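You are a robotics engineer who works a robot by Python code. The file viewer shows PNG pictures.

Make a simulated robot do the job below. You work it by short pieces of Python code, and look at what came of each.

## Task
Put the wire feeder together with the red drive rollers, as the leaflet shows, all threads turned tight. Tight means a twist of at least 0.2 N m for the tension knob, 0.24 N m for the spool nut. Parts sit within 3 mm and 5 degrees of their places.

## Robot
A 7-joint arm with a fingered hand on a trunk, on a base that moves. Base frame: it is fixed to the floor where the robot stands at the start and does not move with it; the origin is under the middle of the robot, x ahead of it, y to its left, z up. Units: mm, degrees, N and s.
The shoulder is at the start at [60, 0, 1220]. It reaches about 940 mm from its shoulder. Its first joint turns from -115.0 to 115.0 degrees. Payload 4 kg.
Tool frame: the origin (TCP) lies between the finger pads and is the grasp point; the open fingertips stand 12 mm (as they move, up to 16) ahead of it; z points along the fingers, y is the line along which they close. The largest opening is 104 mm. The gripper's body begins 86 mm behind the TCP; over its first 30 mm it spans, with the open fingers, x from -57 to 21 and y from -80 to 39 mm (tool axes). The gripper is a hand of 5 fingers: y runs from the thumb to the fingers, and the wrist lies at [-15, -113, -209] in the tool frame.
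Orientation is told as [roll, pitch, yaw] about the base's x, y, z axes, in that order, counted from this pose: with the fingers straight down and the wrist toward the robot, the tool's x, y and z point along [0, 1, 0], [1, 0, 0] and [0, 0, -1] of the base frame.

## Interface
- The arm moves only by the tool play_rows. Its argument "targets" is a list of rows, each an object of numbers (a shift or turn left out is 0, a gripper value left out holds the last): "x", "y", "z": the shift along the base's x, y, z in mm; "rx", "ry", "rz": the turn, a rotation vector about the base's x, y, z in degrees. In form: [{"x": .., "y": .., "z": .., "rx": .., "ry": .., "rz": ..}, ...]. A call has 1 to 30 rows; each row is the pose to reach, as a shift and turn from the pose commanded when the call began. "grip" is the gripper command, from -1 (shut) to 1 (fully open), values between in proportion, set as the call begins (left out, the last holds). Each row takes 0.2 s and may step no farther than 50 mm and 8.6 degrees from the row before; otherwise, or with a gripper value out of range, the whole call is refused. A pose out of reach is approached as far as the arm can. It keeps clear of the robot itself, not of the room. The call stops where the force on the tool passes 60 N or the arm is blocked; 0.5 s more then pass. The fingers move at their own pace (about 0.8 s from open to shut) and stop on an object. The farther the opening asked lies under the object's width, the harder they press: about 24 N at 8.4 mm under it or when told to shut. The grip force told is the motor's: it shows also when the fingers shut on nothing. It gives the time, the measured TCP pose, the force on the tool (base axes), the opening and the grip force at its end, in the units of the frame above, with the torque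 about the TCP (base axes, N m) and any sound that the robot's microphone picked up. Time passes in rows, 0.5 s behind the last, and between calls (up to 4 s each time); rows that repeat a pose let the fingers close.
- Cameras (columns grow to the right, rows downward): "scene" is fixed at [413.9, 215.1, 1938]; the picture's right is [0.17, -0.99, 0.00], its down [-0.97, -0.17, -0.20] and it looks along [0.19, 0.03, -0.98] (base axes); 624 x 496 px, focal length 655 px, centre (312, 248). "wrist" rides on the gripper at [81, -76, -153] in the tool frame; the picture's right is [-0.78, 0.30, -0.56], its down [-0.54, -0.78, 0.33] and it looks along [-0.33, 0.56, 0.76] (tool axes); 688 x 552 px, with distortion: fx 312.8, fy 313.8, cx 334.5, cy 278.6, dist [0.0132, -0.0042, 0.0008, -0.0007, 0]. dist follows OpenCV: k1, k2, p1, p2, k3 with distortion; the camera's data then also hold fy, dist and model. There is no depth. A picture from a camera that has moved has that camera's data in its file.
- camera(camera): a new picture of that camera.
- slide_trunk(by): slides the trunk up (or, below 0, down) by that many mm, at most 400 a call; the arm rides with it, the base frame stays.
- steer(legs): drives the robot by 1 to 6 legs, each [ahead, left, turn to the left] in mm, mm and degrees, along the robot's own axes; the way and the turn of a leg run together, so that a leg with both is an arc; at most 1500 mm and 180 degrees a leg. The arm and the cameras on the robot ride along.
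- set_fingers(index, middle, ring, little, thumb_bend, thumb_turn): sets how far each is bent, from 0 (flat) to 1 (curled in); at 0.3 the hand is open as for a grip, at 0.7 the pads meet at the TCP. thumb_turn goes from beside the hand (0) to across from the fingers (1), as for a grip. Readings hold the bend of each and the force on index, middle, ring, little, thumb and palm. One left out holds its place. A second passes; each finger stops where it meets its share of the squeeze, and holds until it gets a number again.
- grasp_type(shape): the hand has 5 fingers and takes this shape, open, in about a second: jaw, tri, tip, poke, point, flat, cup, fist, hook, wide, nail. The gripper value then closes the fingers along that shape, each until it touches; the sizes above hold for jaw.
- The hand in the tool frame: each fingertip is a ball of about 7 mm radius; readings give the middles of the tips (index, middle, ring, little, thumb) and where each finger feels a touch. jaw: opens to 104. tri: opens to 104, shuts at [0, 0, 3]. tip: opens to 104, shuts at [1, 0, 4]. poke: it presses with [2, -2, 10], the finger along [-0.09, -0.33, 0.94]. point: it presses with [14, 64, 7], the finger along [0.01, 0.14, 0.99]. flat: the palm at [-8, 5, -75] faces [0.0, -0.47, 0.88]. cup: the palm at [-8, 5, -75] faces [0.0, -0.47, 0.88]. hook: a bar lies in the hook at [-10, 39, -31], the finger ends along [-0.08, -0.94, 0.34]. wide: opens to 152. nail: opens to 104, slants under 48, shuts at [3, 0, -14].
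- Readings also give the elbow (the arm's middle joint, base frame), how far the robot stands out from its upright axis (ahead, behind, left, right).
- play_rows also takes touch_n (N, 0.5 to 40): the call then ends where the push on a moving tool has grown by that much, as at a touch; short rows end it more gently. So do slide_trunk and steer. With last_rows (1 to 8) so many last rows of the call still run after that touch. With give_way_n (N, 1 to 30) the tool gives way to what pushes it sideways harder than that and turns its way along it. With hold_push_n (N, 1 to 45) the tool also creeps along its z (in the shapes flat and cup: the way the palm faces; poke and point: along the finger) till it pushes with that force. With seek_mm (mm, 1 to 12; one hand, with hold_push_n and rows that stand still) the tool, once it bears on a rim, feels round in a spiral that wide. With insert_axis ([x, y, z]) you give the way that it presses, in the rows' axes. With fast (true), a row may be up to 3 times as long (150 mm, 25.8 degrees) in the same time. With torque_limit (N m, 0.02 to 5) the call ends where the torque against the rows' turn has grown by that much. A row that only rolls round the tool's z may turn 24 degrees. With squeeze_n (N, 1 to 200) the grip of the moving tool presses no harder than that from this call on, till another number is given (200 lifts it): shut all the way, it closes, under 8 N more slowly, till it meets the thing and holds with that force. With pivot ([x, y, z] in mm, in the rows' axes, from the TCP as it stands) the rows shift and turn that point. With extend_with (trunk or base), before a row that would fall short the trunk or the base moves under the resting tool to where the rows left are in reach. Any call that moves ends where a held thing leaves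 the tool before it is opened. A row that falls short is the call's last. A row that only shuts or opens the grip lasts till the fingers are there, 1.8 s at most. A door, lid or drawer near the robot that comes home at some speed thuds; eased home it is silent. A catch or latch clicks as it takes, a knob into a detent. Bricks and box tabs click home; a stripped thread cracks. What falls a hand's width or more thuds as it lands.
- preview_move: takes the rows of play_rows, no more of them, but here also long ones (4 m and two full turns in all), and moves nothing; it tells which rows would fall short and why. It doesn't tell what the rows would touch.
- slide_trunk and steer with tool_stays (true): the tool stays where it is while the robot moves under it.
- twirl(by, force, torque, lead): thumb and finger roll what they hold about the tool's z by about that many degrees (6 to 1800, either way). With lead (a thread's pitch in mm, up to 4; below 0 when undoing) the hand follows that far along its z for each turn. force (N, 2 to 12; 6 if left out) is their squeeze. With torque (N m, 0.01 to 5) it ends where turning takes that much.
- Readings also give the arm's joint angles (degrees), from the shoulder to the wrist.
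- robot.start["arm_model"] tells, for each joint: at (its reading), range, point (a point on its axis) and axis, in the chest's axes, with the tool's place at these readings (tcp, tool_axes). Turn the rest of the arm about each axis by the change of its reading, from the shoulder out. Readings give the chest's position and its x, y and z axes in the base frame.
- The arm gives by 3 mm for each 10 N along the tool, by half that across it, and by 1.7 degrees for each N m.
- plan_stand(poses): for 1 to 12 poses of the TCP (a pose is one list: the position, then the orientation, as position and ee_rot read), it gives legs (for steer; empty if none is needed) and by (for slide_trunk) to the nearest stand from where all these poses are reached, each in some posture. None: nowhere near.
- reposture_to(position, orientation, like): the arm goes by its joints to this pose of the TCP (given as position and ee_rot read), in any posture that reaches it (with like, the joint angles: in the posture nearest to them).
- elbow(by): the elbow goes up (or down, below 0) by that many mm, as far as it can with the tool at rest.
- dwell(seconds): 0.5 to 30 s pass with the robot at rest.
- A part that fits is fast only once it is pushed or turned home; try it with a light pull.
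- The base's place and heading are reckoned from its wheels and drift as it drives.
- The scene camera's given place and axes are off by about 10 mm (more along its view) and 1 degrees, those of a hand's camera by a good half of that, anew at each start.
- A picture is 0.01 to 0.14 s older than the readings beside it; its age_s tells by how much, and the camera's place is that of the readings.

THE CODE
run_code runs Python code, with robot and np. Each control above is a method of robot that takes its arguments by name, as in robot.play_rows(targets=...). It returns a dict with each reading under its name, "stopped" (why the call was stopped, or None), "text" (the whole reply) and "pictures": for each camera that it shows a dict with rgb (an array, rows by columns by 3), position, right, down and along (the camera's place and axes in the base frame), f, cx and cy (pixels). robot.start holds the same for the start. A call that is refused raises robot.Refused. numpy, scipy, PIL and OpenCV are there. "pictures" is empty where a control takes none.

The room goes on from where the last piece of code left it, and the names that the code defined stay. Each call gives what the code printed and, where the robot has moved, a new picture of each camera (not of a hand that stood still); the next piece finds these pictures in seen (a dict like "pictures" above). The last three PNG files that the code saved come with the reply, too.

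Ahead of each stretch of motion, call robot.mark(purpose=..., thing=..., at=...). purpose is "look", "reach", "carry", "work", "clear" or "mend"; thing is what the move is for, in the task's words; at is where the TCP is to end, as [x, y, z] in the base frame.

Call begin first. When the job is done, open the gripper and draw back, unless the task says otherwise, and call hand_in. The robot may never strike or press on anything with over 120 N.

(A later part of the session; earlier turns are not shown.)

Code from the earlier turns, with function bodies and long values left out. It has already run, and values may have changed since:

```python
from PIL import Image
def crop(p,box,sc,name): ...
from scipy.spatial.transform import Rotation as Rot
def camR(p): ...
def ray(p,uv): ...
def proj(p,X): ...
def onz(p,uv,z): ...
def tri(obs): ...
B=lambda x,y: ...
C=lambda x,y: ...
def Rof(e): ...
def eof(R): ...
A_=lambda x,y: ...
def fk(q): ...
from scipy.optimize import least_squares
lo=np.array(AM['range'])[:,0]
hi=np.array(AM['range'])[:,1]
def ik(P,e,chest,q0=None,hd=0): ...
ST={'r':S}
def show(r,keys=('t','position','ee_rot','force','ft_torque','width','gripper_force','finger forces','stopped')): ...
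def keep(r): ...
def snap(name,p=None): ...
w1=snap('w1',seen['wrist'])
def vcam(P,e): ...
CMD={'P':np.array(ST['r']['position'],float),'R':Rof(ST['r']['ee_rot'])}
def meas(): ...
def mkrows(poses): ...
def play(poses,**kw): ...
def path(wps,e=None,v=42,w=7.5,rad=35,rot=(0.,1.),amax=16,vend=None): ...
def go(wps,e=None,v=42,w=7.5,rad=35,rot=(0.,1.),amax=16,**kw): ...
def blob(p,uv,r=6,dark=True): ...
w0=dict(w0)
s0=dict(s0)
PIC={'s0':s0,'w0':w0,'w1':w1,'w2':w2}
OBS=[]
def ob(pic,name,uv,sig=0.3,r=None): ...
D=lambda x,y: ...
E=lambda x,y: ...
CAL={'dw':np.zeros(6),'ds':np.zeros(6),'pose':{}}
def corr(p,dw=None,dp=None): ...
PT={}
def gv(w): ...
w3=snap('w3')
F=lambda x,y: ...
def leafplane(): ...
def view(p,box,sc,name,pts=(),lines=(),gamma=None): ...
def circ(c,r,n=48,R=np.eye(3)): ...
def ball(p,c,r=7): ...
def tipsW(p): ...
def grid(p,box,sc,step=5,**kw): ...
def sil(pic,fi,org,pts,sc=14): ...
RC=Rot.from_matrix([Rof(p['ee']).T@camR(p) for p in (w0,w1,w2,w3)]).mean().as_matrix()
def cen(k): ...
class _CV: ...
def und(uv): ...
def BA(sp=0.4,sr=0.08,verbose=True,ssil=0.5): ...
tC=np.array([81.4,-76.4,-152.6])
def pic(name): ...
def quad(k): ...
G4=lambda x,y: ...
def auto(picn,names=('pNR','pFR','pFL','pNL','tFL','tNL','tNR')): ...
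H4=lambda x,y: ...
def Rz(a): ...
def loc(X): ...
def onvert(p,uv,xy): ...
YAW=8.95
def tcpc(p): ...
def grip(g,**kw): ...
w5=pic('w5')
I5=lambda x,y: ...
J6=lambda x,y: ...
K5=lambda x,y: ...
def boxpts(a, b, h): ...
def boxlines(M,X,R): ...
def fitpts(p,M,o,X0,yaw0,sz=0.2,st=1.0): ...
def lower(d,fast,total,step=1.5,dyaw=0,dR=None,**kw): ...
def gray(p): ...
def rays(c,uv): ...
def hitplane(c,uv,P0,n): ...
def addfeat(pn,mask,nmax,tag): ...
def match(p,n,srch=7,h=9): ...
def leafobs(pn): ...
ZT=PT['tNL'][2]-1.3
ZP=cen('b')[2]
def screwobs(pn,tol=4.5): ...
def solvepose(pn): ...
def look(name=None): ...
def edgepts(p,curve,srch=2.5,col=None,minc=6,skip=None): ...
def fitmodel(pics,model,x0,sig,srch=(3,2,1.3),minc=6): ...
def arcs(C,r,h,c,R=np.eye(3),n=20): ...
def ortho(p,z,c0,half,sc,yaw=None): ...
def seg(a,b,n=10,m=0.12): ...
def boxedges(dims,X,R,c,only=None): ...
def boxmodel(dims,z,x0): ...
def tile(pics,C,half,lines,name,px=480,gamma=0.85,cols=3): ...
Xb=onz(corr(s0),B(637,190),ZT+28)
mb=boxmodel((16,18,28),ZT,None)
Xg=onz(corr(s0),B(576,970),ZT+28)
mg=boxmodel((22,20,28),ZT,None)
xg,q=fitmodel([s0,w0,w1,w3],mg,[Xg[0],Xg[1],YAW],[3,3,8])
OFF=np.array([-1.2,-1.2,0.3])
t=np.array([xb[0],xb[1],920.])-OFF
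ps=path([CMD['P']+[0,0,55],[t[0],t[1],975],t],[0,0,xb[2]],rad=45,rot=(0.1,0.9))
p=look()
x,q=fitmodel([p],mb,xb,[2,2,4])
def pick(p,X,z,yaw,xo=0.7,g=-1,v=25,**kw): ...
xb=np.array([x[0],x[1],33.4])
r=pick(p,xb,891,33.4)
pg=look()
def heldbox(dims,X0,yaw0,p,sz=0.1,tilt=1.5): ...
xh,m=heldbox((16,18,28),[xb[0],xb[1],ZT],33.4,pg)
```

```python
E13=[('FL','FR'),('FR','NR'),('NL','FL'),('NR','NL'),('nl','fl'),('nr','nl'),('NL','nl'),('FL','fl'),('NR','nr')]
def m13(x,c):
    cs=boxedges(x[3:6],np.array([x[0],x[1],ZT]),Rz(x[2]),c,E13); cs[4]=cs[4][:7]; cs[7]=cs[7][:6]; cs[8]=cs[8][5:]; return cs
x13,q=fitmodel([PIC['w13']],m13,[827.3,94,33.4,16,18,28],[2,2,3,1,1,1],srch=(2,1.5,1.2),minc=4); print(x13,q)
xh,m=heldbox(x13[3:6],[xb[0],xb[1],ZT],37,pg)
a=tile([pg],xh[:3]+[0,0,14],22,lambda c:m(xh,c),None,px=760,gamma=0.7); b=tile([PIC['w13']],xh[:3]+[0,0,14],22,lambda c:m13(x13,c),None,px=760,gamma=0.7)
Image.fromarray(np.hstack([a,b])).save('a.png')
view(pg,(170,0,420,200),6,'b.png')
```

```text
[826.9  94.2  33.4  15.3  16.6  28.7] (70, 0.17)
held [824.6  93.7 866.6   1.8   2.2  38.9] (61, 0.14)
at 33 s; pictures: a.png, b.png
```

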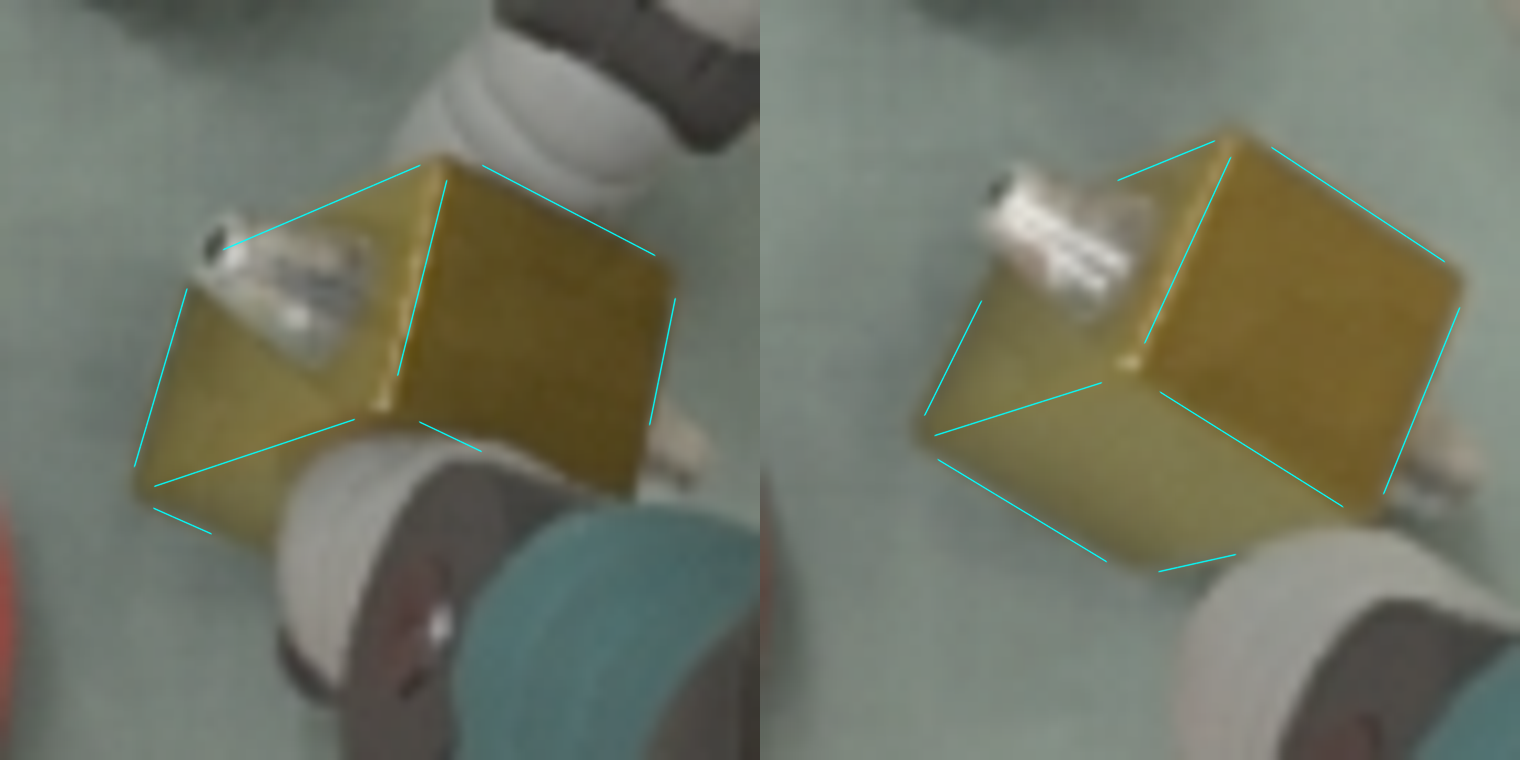

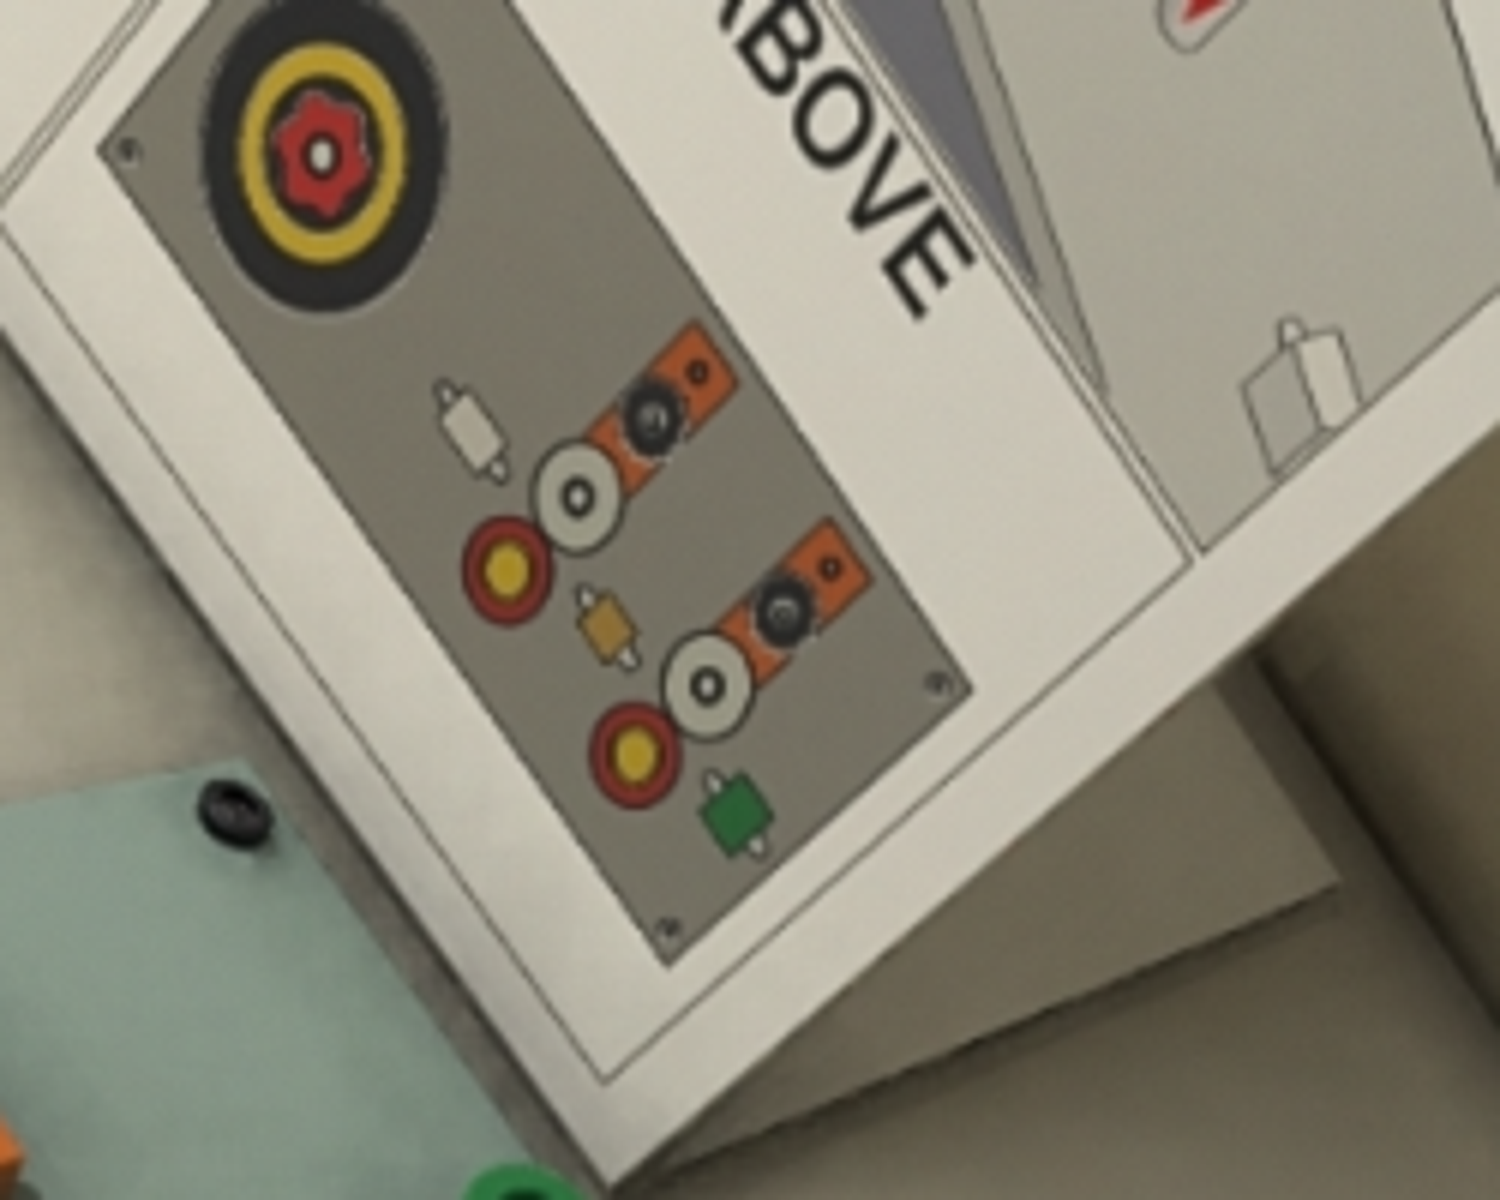

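```python
def intool(p,X): return p['R'].T@(np.array(X[:3])-p['P'])
def fromtool(p,x): return p['P']+p['R']@x
off=intool(pg,xh); print(off)
yaw=YAW-(xh[5]-eof(CMD['R'])[2])
t=cen('b')+[0,0,6]-Rof([0,0,yaw])@off-OFF
robot.mark(purpose='carry',thing='brass middle guide',at=(t-[0,0,14]).tolist())
r=go([np.r_[CMD['P'][:2],990],[t[0],t[1],990],t],[0,0,yaw],rad=45,rot=(0.1,0.85)); show(r); print(r['elbow'])
p=look()
xh2,m=heldbox(x13[3:6],fromtool(p,off),YAW,p)
print('to pocket',cen('b')-xh2[:3])
tile([p],xh2[:3]+[0,0,10],28,lambda c:m(xh2,c)+[quad('b')],'a.png',px=900,gamma=0.7)
```

```text
[ 0.7 -1.2 24.7]
{'t': 35.7, 'position': [642.7, 322.7, 986.8], 'ee_rot': [0.4, 0.1, 3.8], 'force': [0.2, -0.2, 0.3], 'ft_torque': [0.01, 0.0, 0.01], 'width': 0.0, 'gripper_force': 21.8, 'finger forces': [0.0, 0.0, 0.1, 0.1, 0.0, 0.0], 'stopped': 'stopped in row 13: the held thing left the tool; the commanded pose is now the measured one'}
[336.4, 299.9, 1490.5]
w15 leaf 24 ['pNR', 'tFL', 'tNL'] rms 0.09 TCP [642.2 322.3 986.5] -cmd [-0.5 -0.4 -0.3] ee [0.4 0.1 3.8]
held [639.9 323.7 961.8  -0.5  -0.5   2.8] (43, 0.19)
to pocket [-19.1  23.  -52.4]
at 36 s; pictures: scene, wrist, a.png
```

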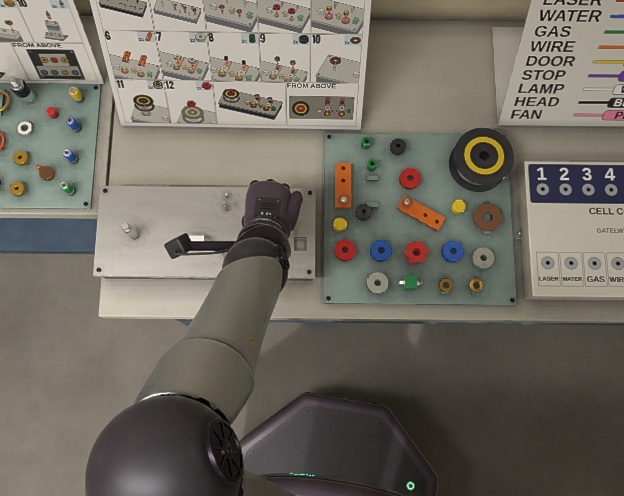

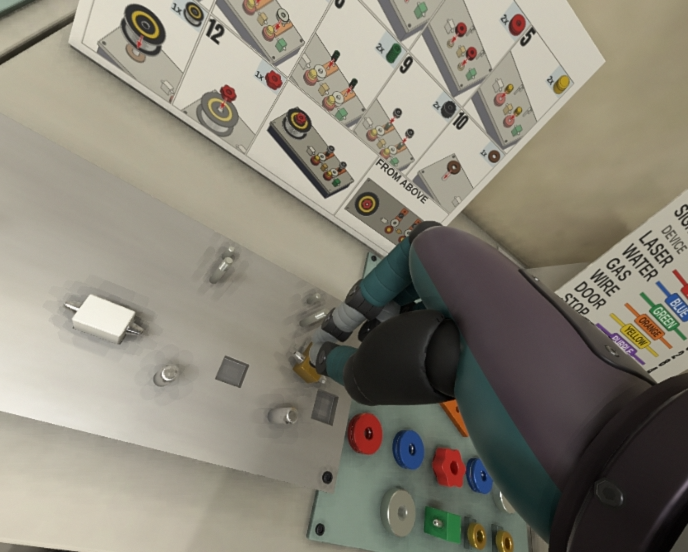

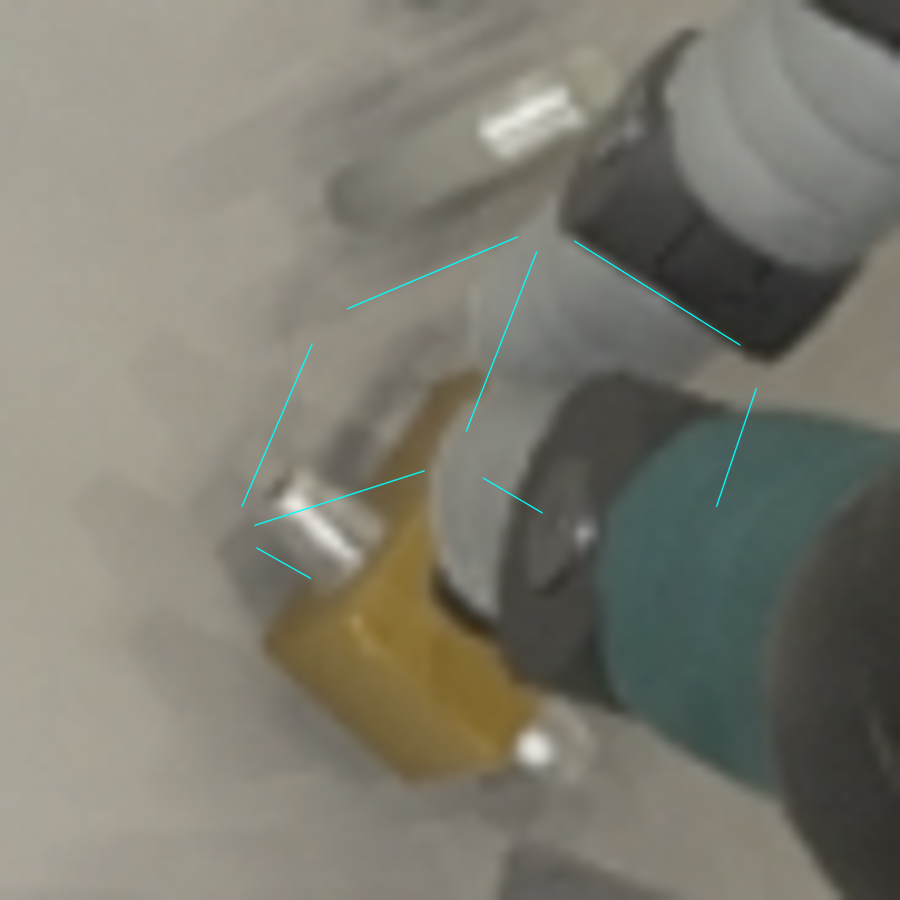

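```python
p15=PIC['w15']; p=look()
print(np.abs(p['rgb'][330:400,280:340].astype(int)-p15['rgb'][330:400,280:340]).mean())
view(p,(275,325,345,400),16,'a.png',gamma=0.75)
Image.fromarray(ortho(p,ZP+8,(650,305),60,8)).save('b.png')
```

```text
w16 leaf 24 ['pNR', 'tFL', 'tNL'] rms 0.09 TCP [641.8 323.6 986.9] -cmd [-0.9  0.9  0.1] ee [0.3 0.2 3.8]
5.750555555555556
at 36 s; pictures: a.png, b.png
```

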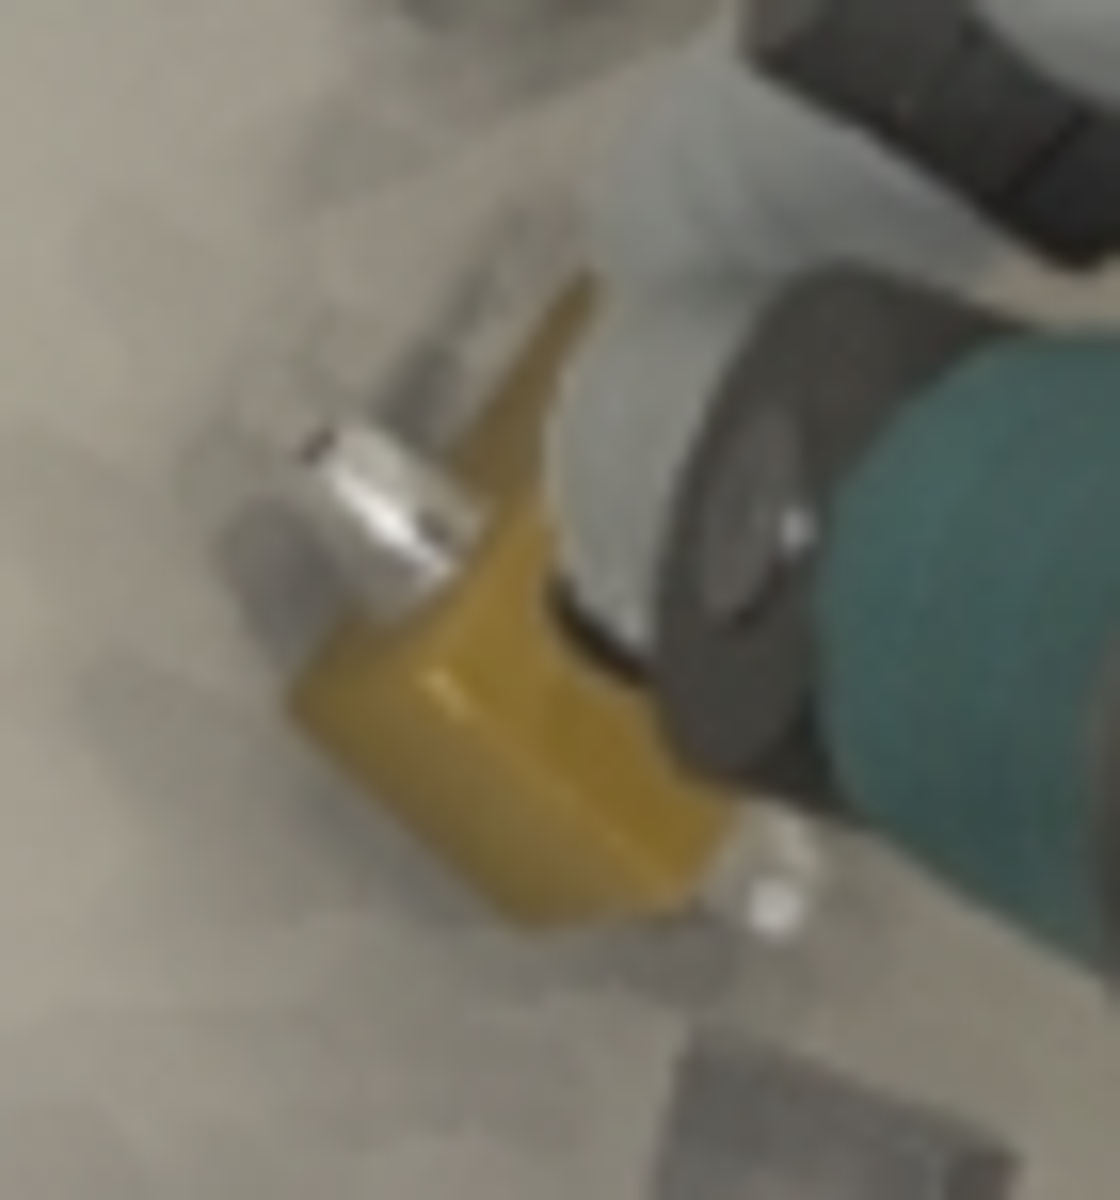

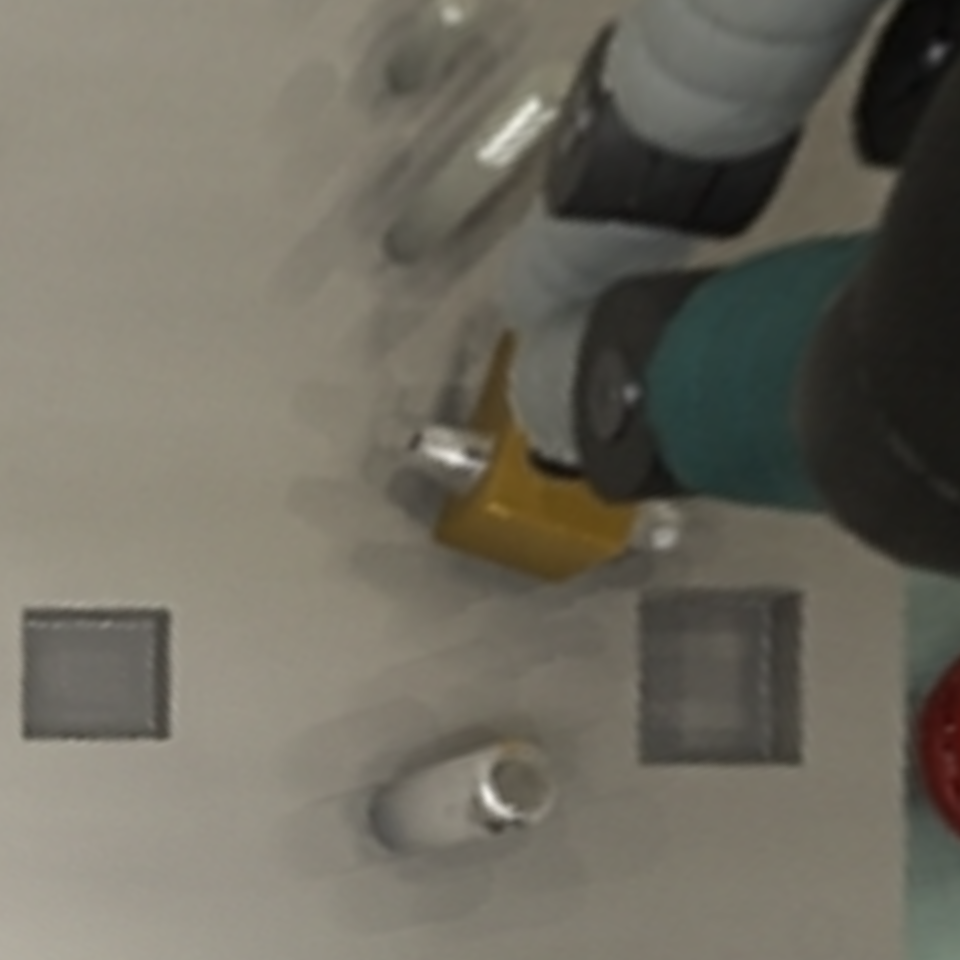

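```python
p16=p
M_=lambda x,y:np.array((275+x/16-.5,325+y/16-.5))
MB=boxpts(15.6,17.4,28)
def Rlie(psi): return Rz(psi)@Rot.from_euler('y',-90,degrees=True).as_matrix()
o=dict(NL=M_(288,703),FL=M_(430,675),NR=M_(528,935),FR=M_(680,908),nl=M_(592,268))
def f(x): return (proj(corr(p16),np.array([MB[k] for k in o])@Rlie(x[2]).T+[x[0],x[1],ZP+7.8])-np.array(list(o.values()))).ravel()
rr=least_squares(f,[665,295,-10]); xl=rr.x; print(xl,rr.fun,loc([xl[0],xl[1],ZP]))
Xl=np.array([xl[0],xl[1],ZP+7.8]); Rl=Rlie(xl[2])
for uv,s in((M_(318,445),1),(M_(775,910),-1)): print('tube tip',Rl.T@(onz(corr(p16),uv,ZP+7.8)-Xl))
view(p16,(275,325,345,400),12,'a.png',gamma=0.75,lines=boxlines(MB,Xl,Rl))
# hand geometry from the pictures: rays of joints in the tool frame
def toolray(uv):
    Pc=tC+RC@CAL['dw'][:3]; Rc=RC@Rot.from_rotvec(np.radians(CAL['dw'][3:])).as_matrix(); return Pc,Rc@und([uv])[0]
def atx(uv,x): o,d=toolray(uv); return o+d*(x-o[0])/d[0]
view(PIC['w13'],(285,210,480,450),5,'b.png',gamma=0.6)
```

```text
[670.5 292.7 -10.9] [-0.3 -0.   0.3 -0.6 -0.1 -0.1  0.5  0.  -0.5  0.7] [ 40.8 -61.2   0. ]
tube tip [-0.  17.4 20.6]
tube tip [ -0.  -16.   21.5]
at 36 s; pictures: a.png, b.png
```

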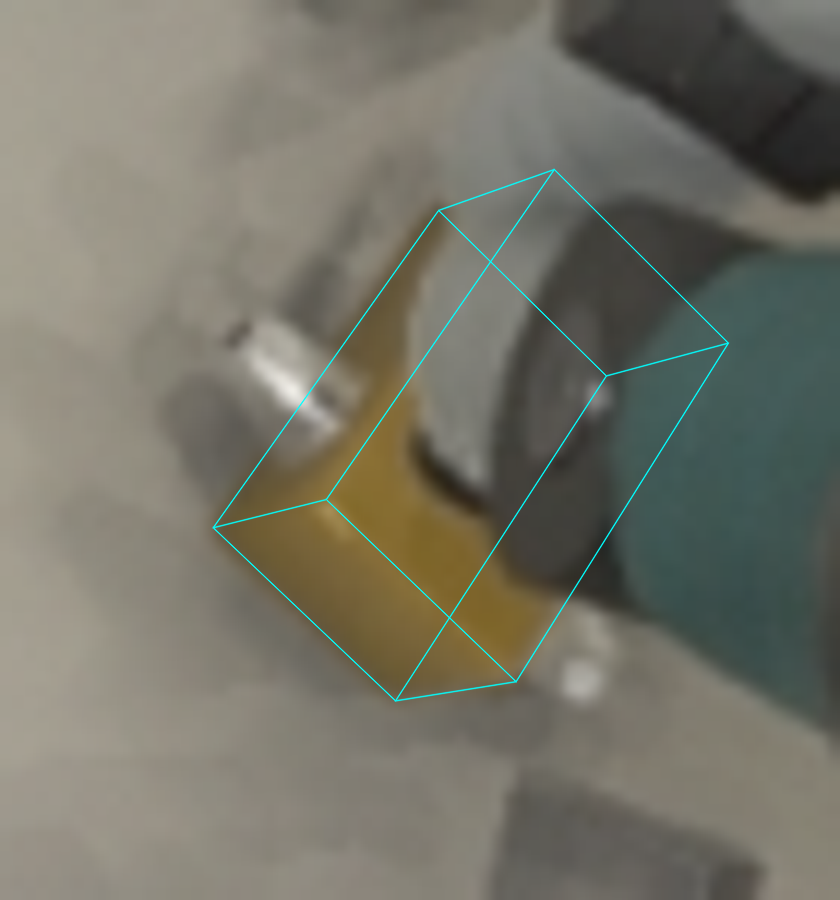

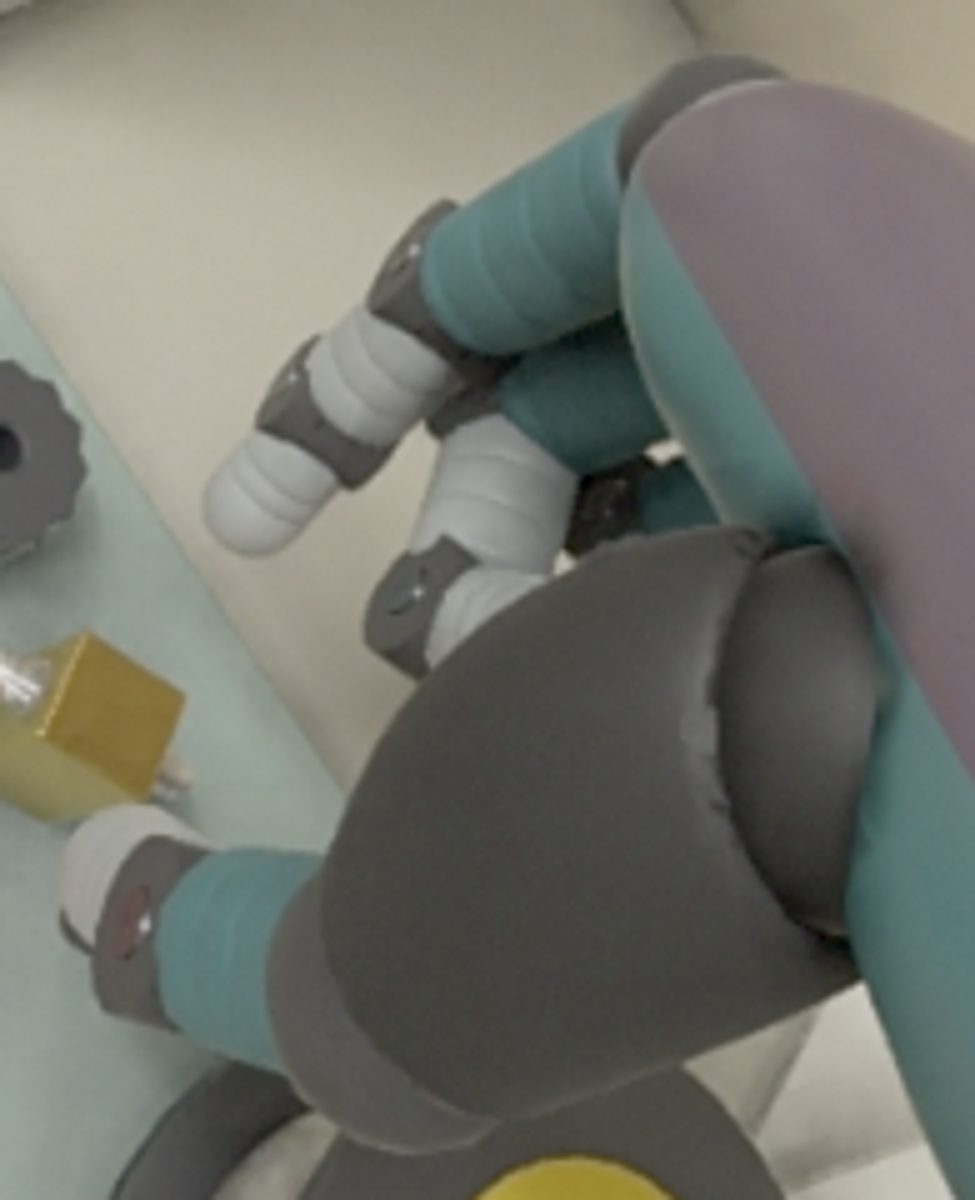

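```python
for n,uv,x in [('iDIP',(350.5,291.5),2),('iPIP',(375.5,267.5),5),('iMCP',(428.5,239.5),11),('mPIP',(384.5,289.5),-10),('mDIP',(373.5,329.5),-9),('rPIP',(409.5,312.5),-27),('tIP',(321.5,396.5),0),('tMCP',(360.5,409.5),0),('tCMC',(442.5,357.5),2)]: print(n,atx(uv,x))
def glob(u,v,z=0): return cen('b')+Rz(YAW)@np.array([u,v,z],float)
def Rtilt(yaw,th): return Rof([0,0,yaw])@Rot.from_euler('y',-th,degrees=True).as_matrix()
yk=xl[2]+90; Rk=Rtilt(yk,48); print('wrist side',Rk@[0,0,-1],Rk@[1,0,0])
Gk=Xl+Rl@[1.0,0,9]; Pk=Gk-Rk@[0.5,0,3.5]; print(Pk)
for yp in (79,60,50):
    Rp=Rtilt(yp,-38); Pp=glob(70,132,12)
    ps=[(Pk+[0,0,60],Rk),(Pk,Rk),(Pk+[0,0,70],Rk),(Pp+[0,0,70],Rp),(Pp,Rp),(Pp+[0,0,60],Rof([0,0,yp-90])),(Pp+[0,0,10],Rof([0,0,yp-90]))]
    print(yp,robot.preview_move(targets=mkrows(ps))['text'].split('\n')[0][:400])
    ch=np.array(ST['r']['chest position']); q=np.array(ST['r']['joint angles'])
    for P,R in (ps[1],ps[4],ps[6]): q,e=ik(P,eof(R),ch,np.clip(q,lo+1,hi-1)); print('  ',q,round(e,1))
```

```text
iDIP [  2.   32.2 -10.6]
iPIP [  5.   37.8 -35.2]
iMCP [ 11.   28.6 -79.2]
mPIP [-10.   35.2 -27.5]
mDIP [ -9.    7.4 -28.3]
rPIP [-27.   27.5 -33.2]
tIP [  0.  -31.8 -12.5]
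tMCP [  0.  -38.6 -46.1]
tCMC [  2.  -22.9 -85.6]
wrist side [-0.7  0.1  0.7] [-0.7  0.1 -0.7]
[659.5 294.8 921. ]
79 every row is in reach
   [-59.8  71.  -43.5 122.3 -16.2 -67.7 -16.3] 0.0
   [-42.7  91.3 -59.6  48.  -67.7 -96.2 106. ] 0.0
   [-62.1  59.3 -22.4  84.5 -34.2  24.8  93.8] 0.0
60 every row is in reach
   [-59.8  71.  -43.5 122.3 -16.2 -67.7 -16.3] 0.0
   [-47.   83.1 -50.7  67.4 -67.3 -83.6 105.5] 0.0
   [-62.6  62.7 -22.1  76.2 -26.6  41.1 102.9] 0.0
50 every row is in reach
   [-59.8  71.  -43.5 122.3 -16.2 -67.7 -16.3] 0.0
   [-48.1  78.4 -45.7  75.9 -65.8 -75.4 105. ] 0.0
   [-61.7  64.8 -21.   71.  -23.9  49.9 108.3] 0.0
at 36 s; pictures: scene, wrist
```

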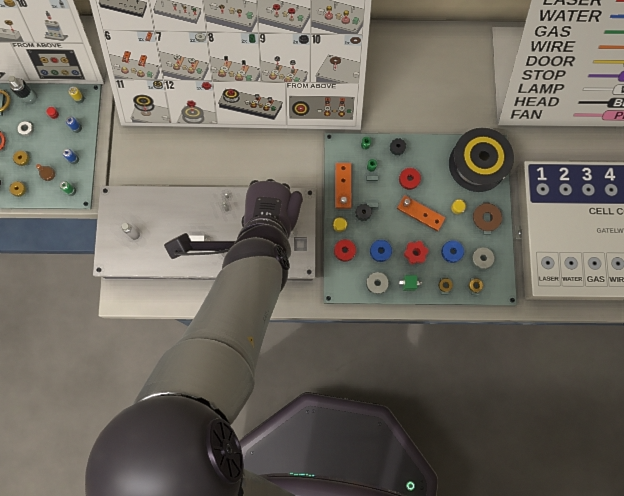

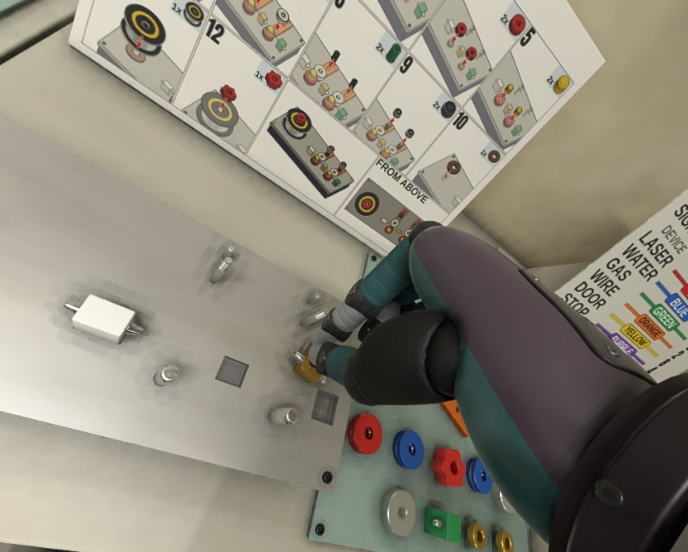

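```python
Rk=Rtilt(yk,46); Gk=Xl+Rl@[1.0,0,8.6]; Pk=Gk-Rk@[0.5,0,3.5]
robot.mark(purpose='mend',thing='brass middle guide',at=Pk.tolist())
t=Pk-OFF
r=go([np.r_[t[:2],980],t+[0,0,30]],Rk,rad=10,rot=(0,0.6),grip=gv(28)); show(r); print(r['elbow'],r['joint angles'],r['fingertips'])
p=look()
view(p,(180,230,420,470),5,'a.png',gamma=0.75,lines=boxlines(MB,Xl,Rl),pts=[PT['st2'],PT['sh2']])
```

```text
{'t': 40.2, 'position': [660.5, 296.4, 951.9], 'ee_rot': [-45.7, 0.0, 79.4], 'force': [0.2, -0.3, -0.7], 'ft_torque': [0.01, -0.03, -0.02], 'width': 24.2, 'gripper_force': 0.1, 'finger forces': [0.1, 0.0, 0.0, 0.0, 0.0, 0.1], 'stopped': None}
[361.8, 391.0, 1373.2] [-59.9, 63.9, -47.0, 124.1, -24.7, -64.5, -12.7] [[-0.6, 20.9, 4.1], [-8.9, -4.0, -46.8], [-24.7, -7.1, -54.9], [-35.8, -7.5, -61.8], [-0.2, -21.3, 3.1]]
w17 leaf 10 ['pNR', 'pFR', 'tFL'] rms 0.25 TCP [660.4 296.2 950.7] -cmd [-0.8  0.3  0. ] ee [-45.7  -0.2  79.5]
at 40 s; pictures: scene, wrist, a.png
```

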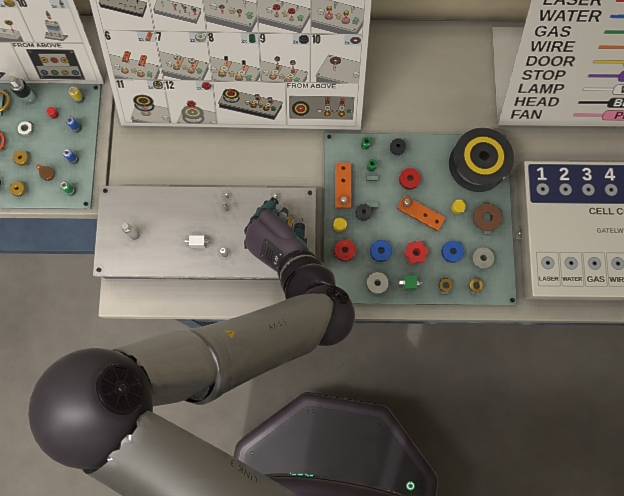

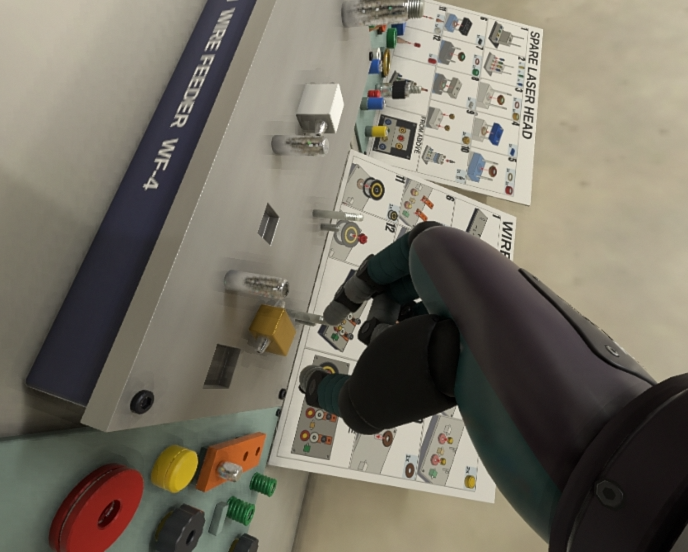

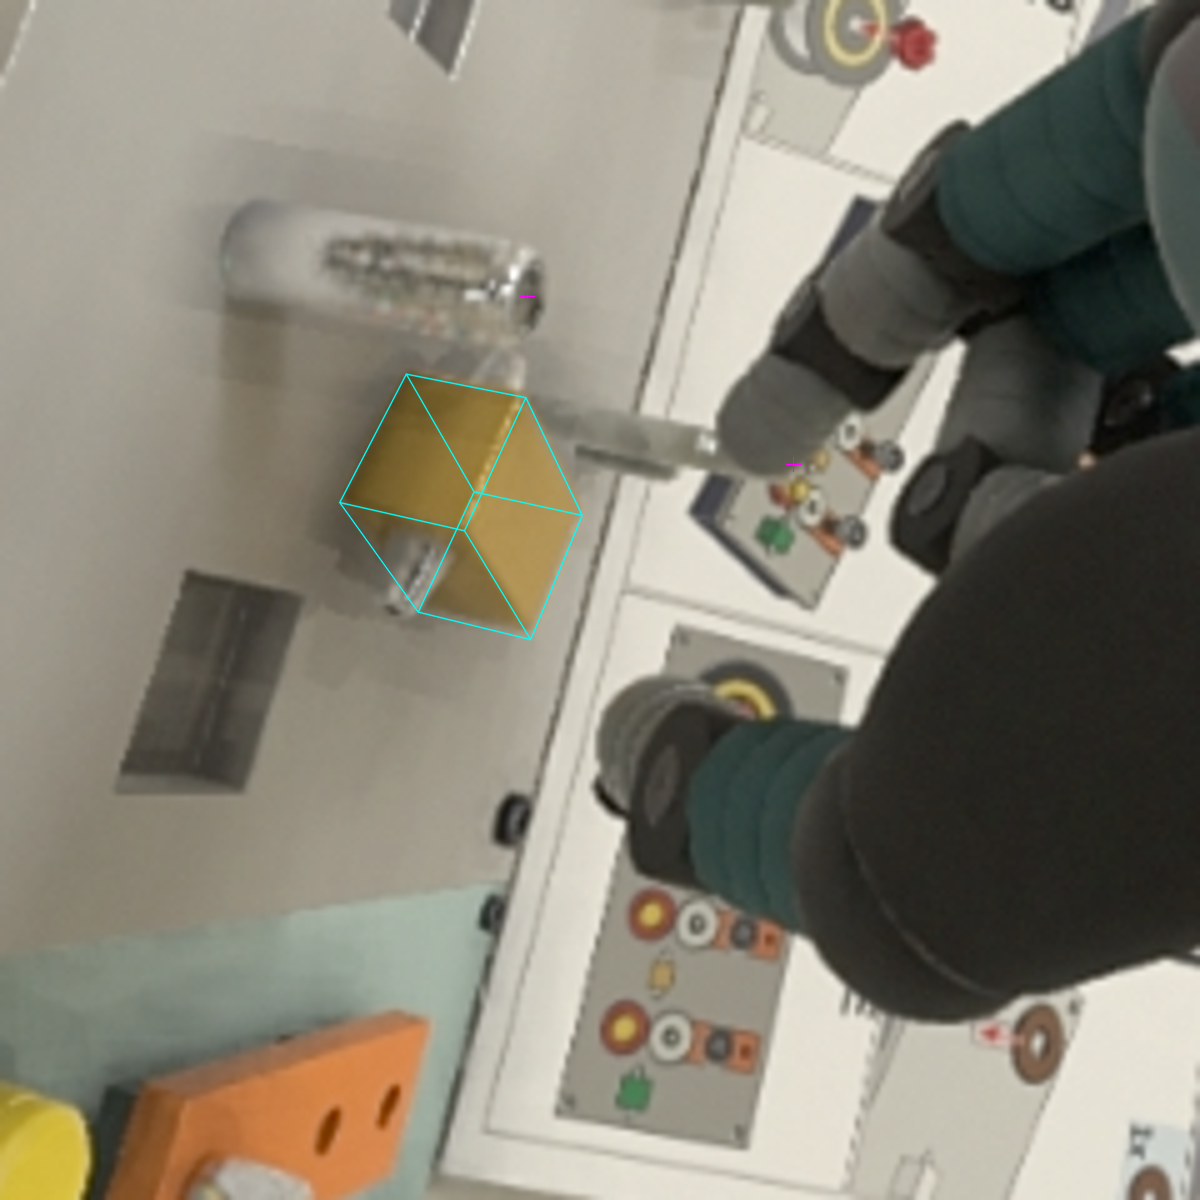

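```python
p17=p
N_=lambda x,y:(180+x/5-.5,230+y/5-.5)
for n,uv in dict(gNL=N_(186,569),gFL=N_(303,597),gFR=N_(244,793),gNR=N_(115,794)).items(): ob('w17',n,uv,0.5)
OBS[:]=[o for o in OBS if not(o[0]=='w17' and o[1]=='tFL')]
KEEP={'s0','w0','w1','w2','w3','w4','w5','w6','w7','w13','w16','w17'}
def runBA():
    allo=list(OBS); OBS[:]=[o for o in allo if o[0] in KEEP]
    sd=BA(0.8,0.06); OBS[:]=allo; return sd
old=cen('b').copy()
sd=runBA(); print(cen('b')-old,cen('b'),PT['tNL'])
view(p17,(210,0,440,330),4.5,'a.png',gamma=0.9,pts=[PT[k] for k in('st1','st2','sh1','sh2','pv1','pv2')],lines=[quad('b')])
```

```text
dw [3.24, -2.91, 3.72, -0.13, 0.49, -0.06] sd [0.35, 0.39, 0.85, 0.07, 0.06, 0.08] rad [6.7 7.7]
ds [-0.73, 5.54, -2.38, 1.0, 0.32, 0.38]
s0 rms 0.19 0 [('leafBR', [-1.0, -0.3])]
w0 rms 0.21 [1.83, 0.52, 0.01, 0.0, 0.0, 0.04] []
w1 rms 0.27 [-0.56, -0.11, 0.26, 0.02, 0.02, -0.01] [('sh2', [-0.3, -1.5])]
w2 rms 0.27 [0.52, -0.29, -0.22, 0.01, 0.0, 0.02] []
w3 rms 0.18 [0.53, 0.27, -0.65, 0.01, -0.0, -0.06] []
w4 rms 0.20 [-0.52, -0.6, -0.18, 0.01, 0.02, -0.05] [('tFL', [-0.6, 0.9])]
w5 rms 0.23 [0.89, 0.76, 0.65, -0.01, 0.0, 0.02] []
w6 rms 0.09 [-0.64, -0.49, 0.93, -0.01, 0.02, 0.03] []
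w7 rms 0.04 [0.11, 0.07, -0.72, 0.01, 0.01, -0.03] []
w13 rms 0.22 [-0.28, -0.28, -0.45, -0.02, -0.0, 0.0] []
w16 rms 0.06 [0.15, 0.15, 0.84, -0.04, -0.04, 0.03] []
w17 rms 0.19 [-0.12, 0.56, -0.32, 0.01, -0.0, 0.06] []
[ 0.6 -0.  -0.1] [621.3 346.7 909.4] [559.4 208.3 867.7]
at 40 s; pictures: a.png
```

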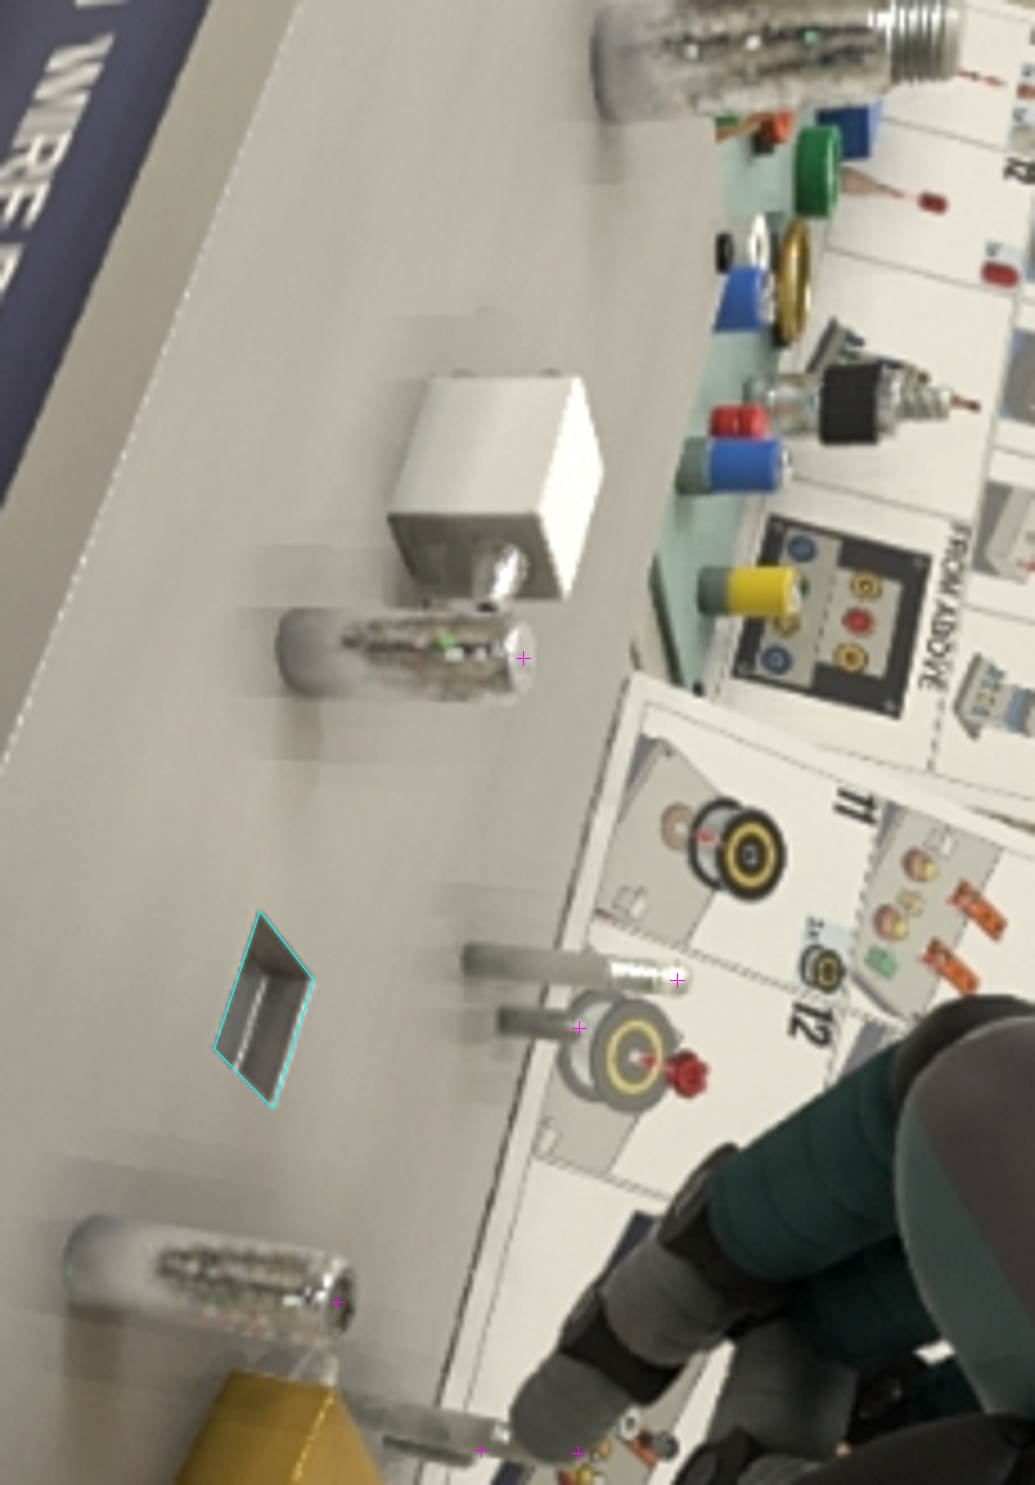

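```python
ZT=PT['tNL'][2]-1.3; ZP=cen('b')[2]
def ml(x,c): return boxedges((15.5,17.2,28),np.array([x[0],x[1],ZP+7.8]),Rlie(x[2]),c,[('NL','NR'),('NL','FL'),('FL','FR'),('NR','FR'),('FL','fl'),('fl','fr'),('fr','FR'),('fr','nr')])
xl2,q=fitmodel([p17],ml,xl+[0.6,0,0],[0.5,0.5,1.5],srch=(2,1.5)); print(xl2,q)
Xl=np.array([xl2[0],xl2[1],ZP+7.8]); Rl=Rlie(xl2[2]); Gk=Xl+Rl@[1.0,0,8.6]; Pk=Gk-Rk@[0.5,0,3.5]
Pn,_=tcpc(p17); t=CMD['P']+Pk-Pn; print(Pk,t)
r=go([t+[0,0,18],t],v=14,rad=5,amax=8,touch_n=4); show(r)
p=look()
if not r['stopped']:
    r=grip(-1,squeeze_n=8); show(r); print(r['fingertips'],r.get('touch'))
    pg=look()
    Image.fromarray(np.hstack([view(q_,(280,280,380,420),7,None,gamma=0.75,lines=boxlines(MB,Xl,Rl)) for q_ in (p,pg)])).save('a.png')
```

```text
[671.4 293.4 -10.2] (78, 0.17)
[660.8 295.3 921. ] [661.3 295.2 920.6]
{'t': 41.9, 'position': [661.5, 293.9, 921.3], 'ee_rot': [-45.7, 0.0, 79.4], 'force': [-0.9, -0.7, 1.6], 'ft_torque': [0.02, -0.01, 0.01], 'width': 24.2, 'gripper_force': 0.1, 'finger forces': [0.3, 0.0, 0.0, 0.1, 0.7, 0.1], 'stopped': None}
w18 leaf 7 ['pNR'] rms 0.67 TCP [661.9 294.  920.6] -cmd [ 0.5 -1.2  0. ] ee [-45.8  -0.1  79.3]
{'t': 42.8, 'position': [661.4, 294.2, 921.3], 'ee_rot': [-45.7, -0.1, 79.4], 'force': [0.2, -0.1, 2.6], 'ft_torque': [0.05, 0.01, 0.02], 'width': 9.7, 'gripper_force': 6.6, 'finger forces': [5.6, 0.1, 0.1, 0.1, 4.4, 0.1], 'stopped': None}
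[[0.5, 14.1, 5.7], [-9.1, -4.0, -47.8], [-25.3, -6.5, -56.1], [-35.8, -7.5, -61.8], [-0.2, -14.9, 2.8]] [[0.9, 10.2, 6.6], None, None, None, [-0.2, -9.3, 4.4]]
w19 leaf 9 ['pNR'] rms 0.62 TCP [661.8 294.3 920.8] -cmd [ 0.5 -0.9  0.2] ee [-45.8  -0.1  79.3]
at 43 s; pictures: scene, wrist, a.png
```

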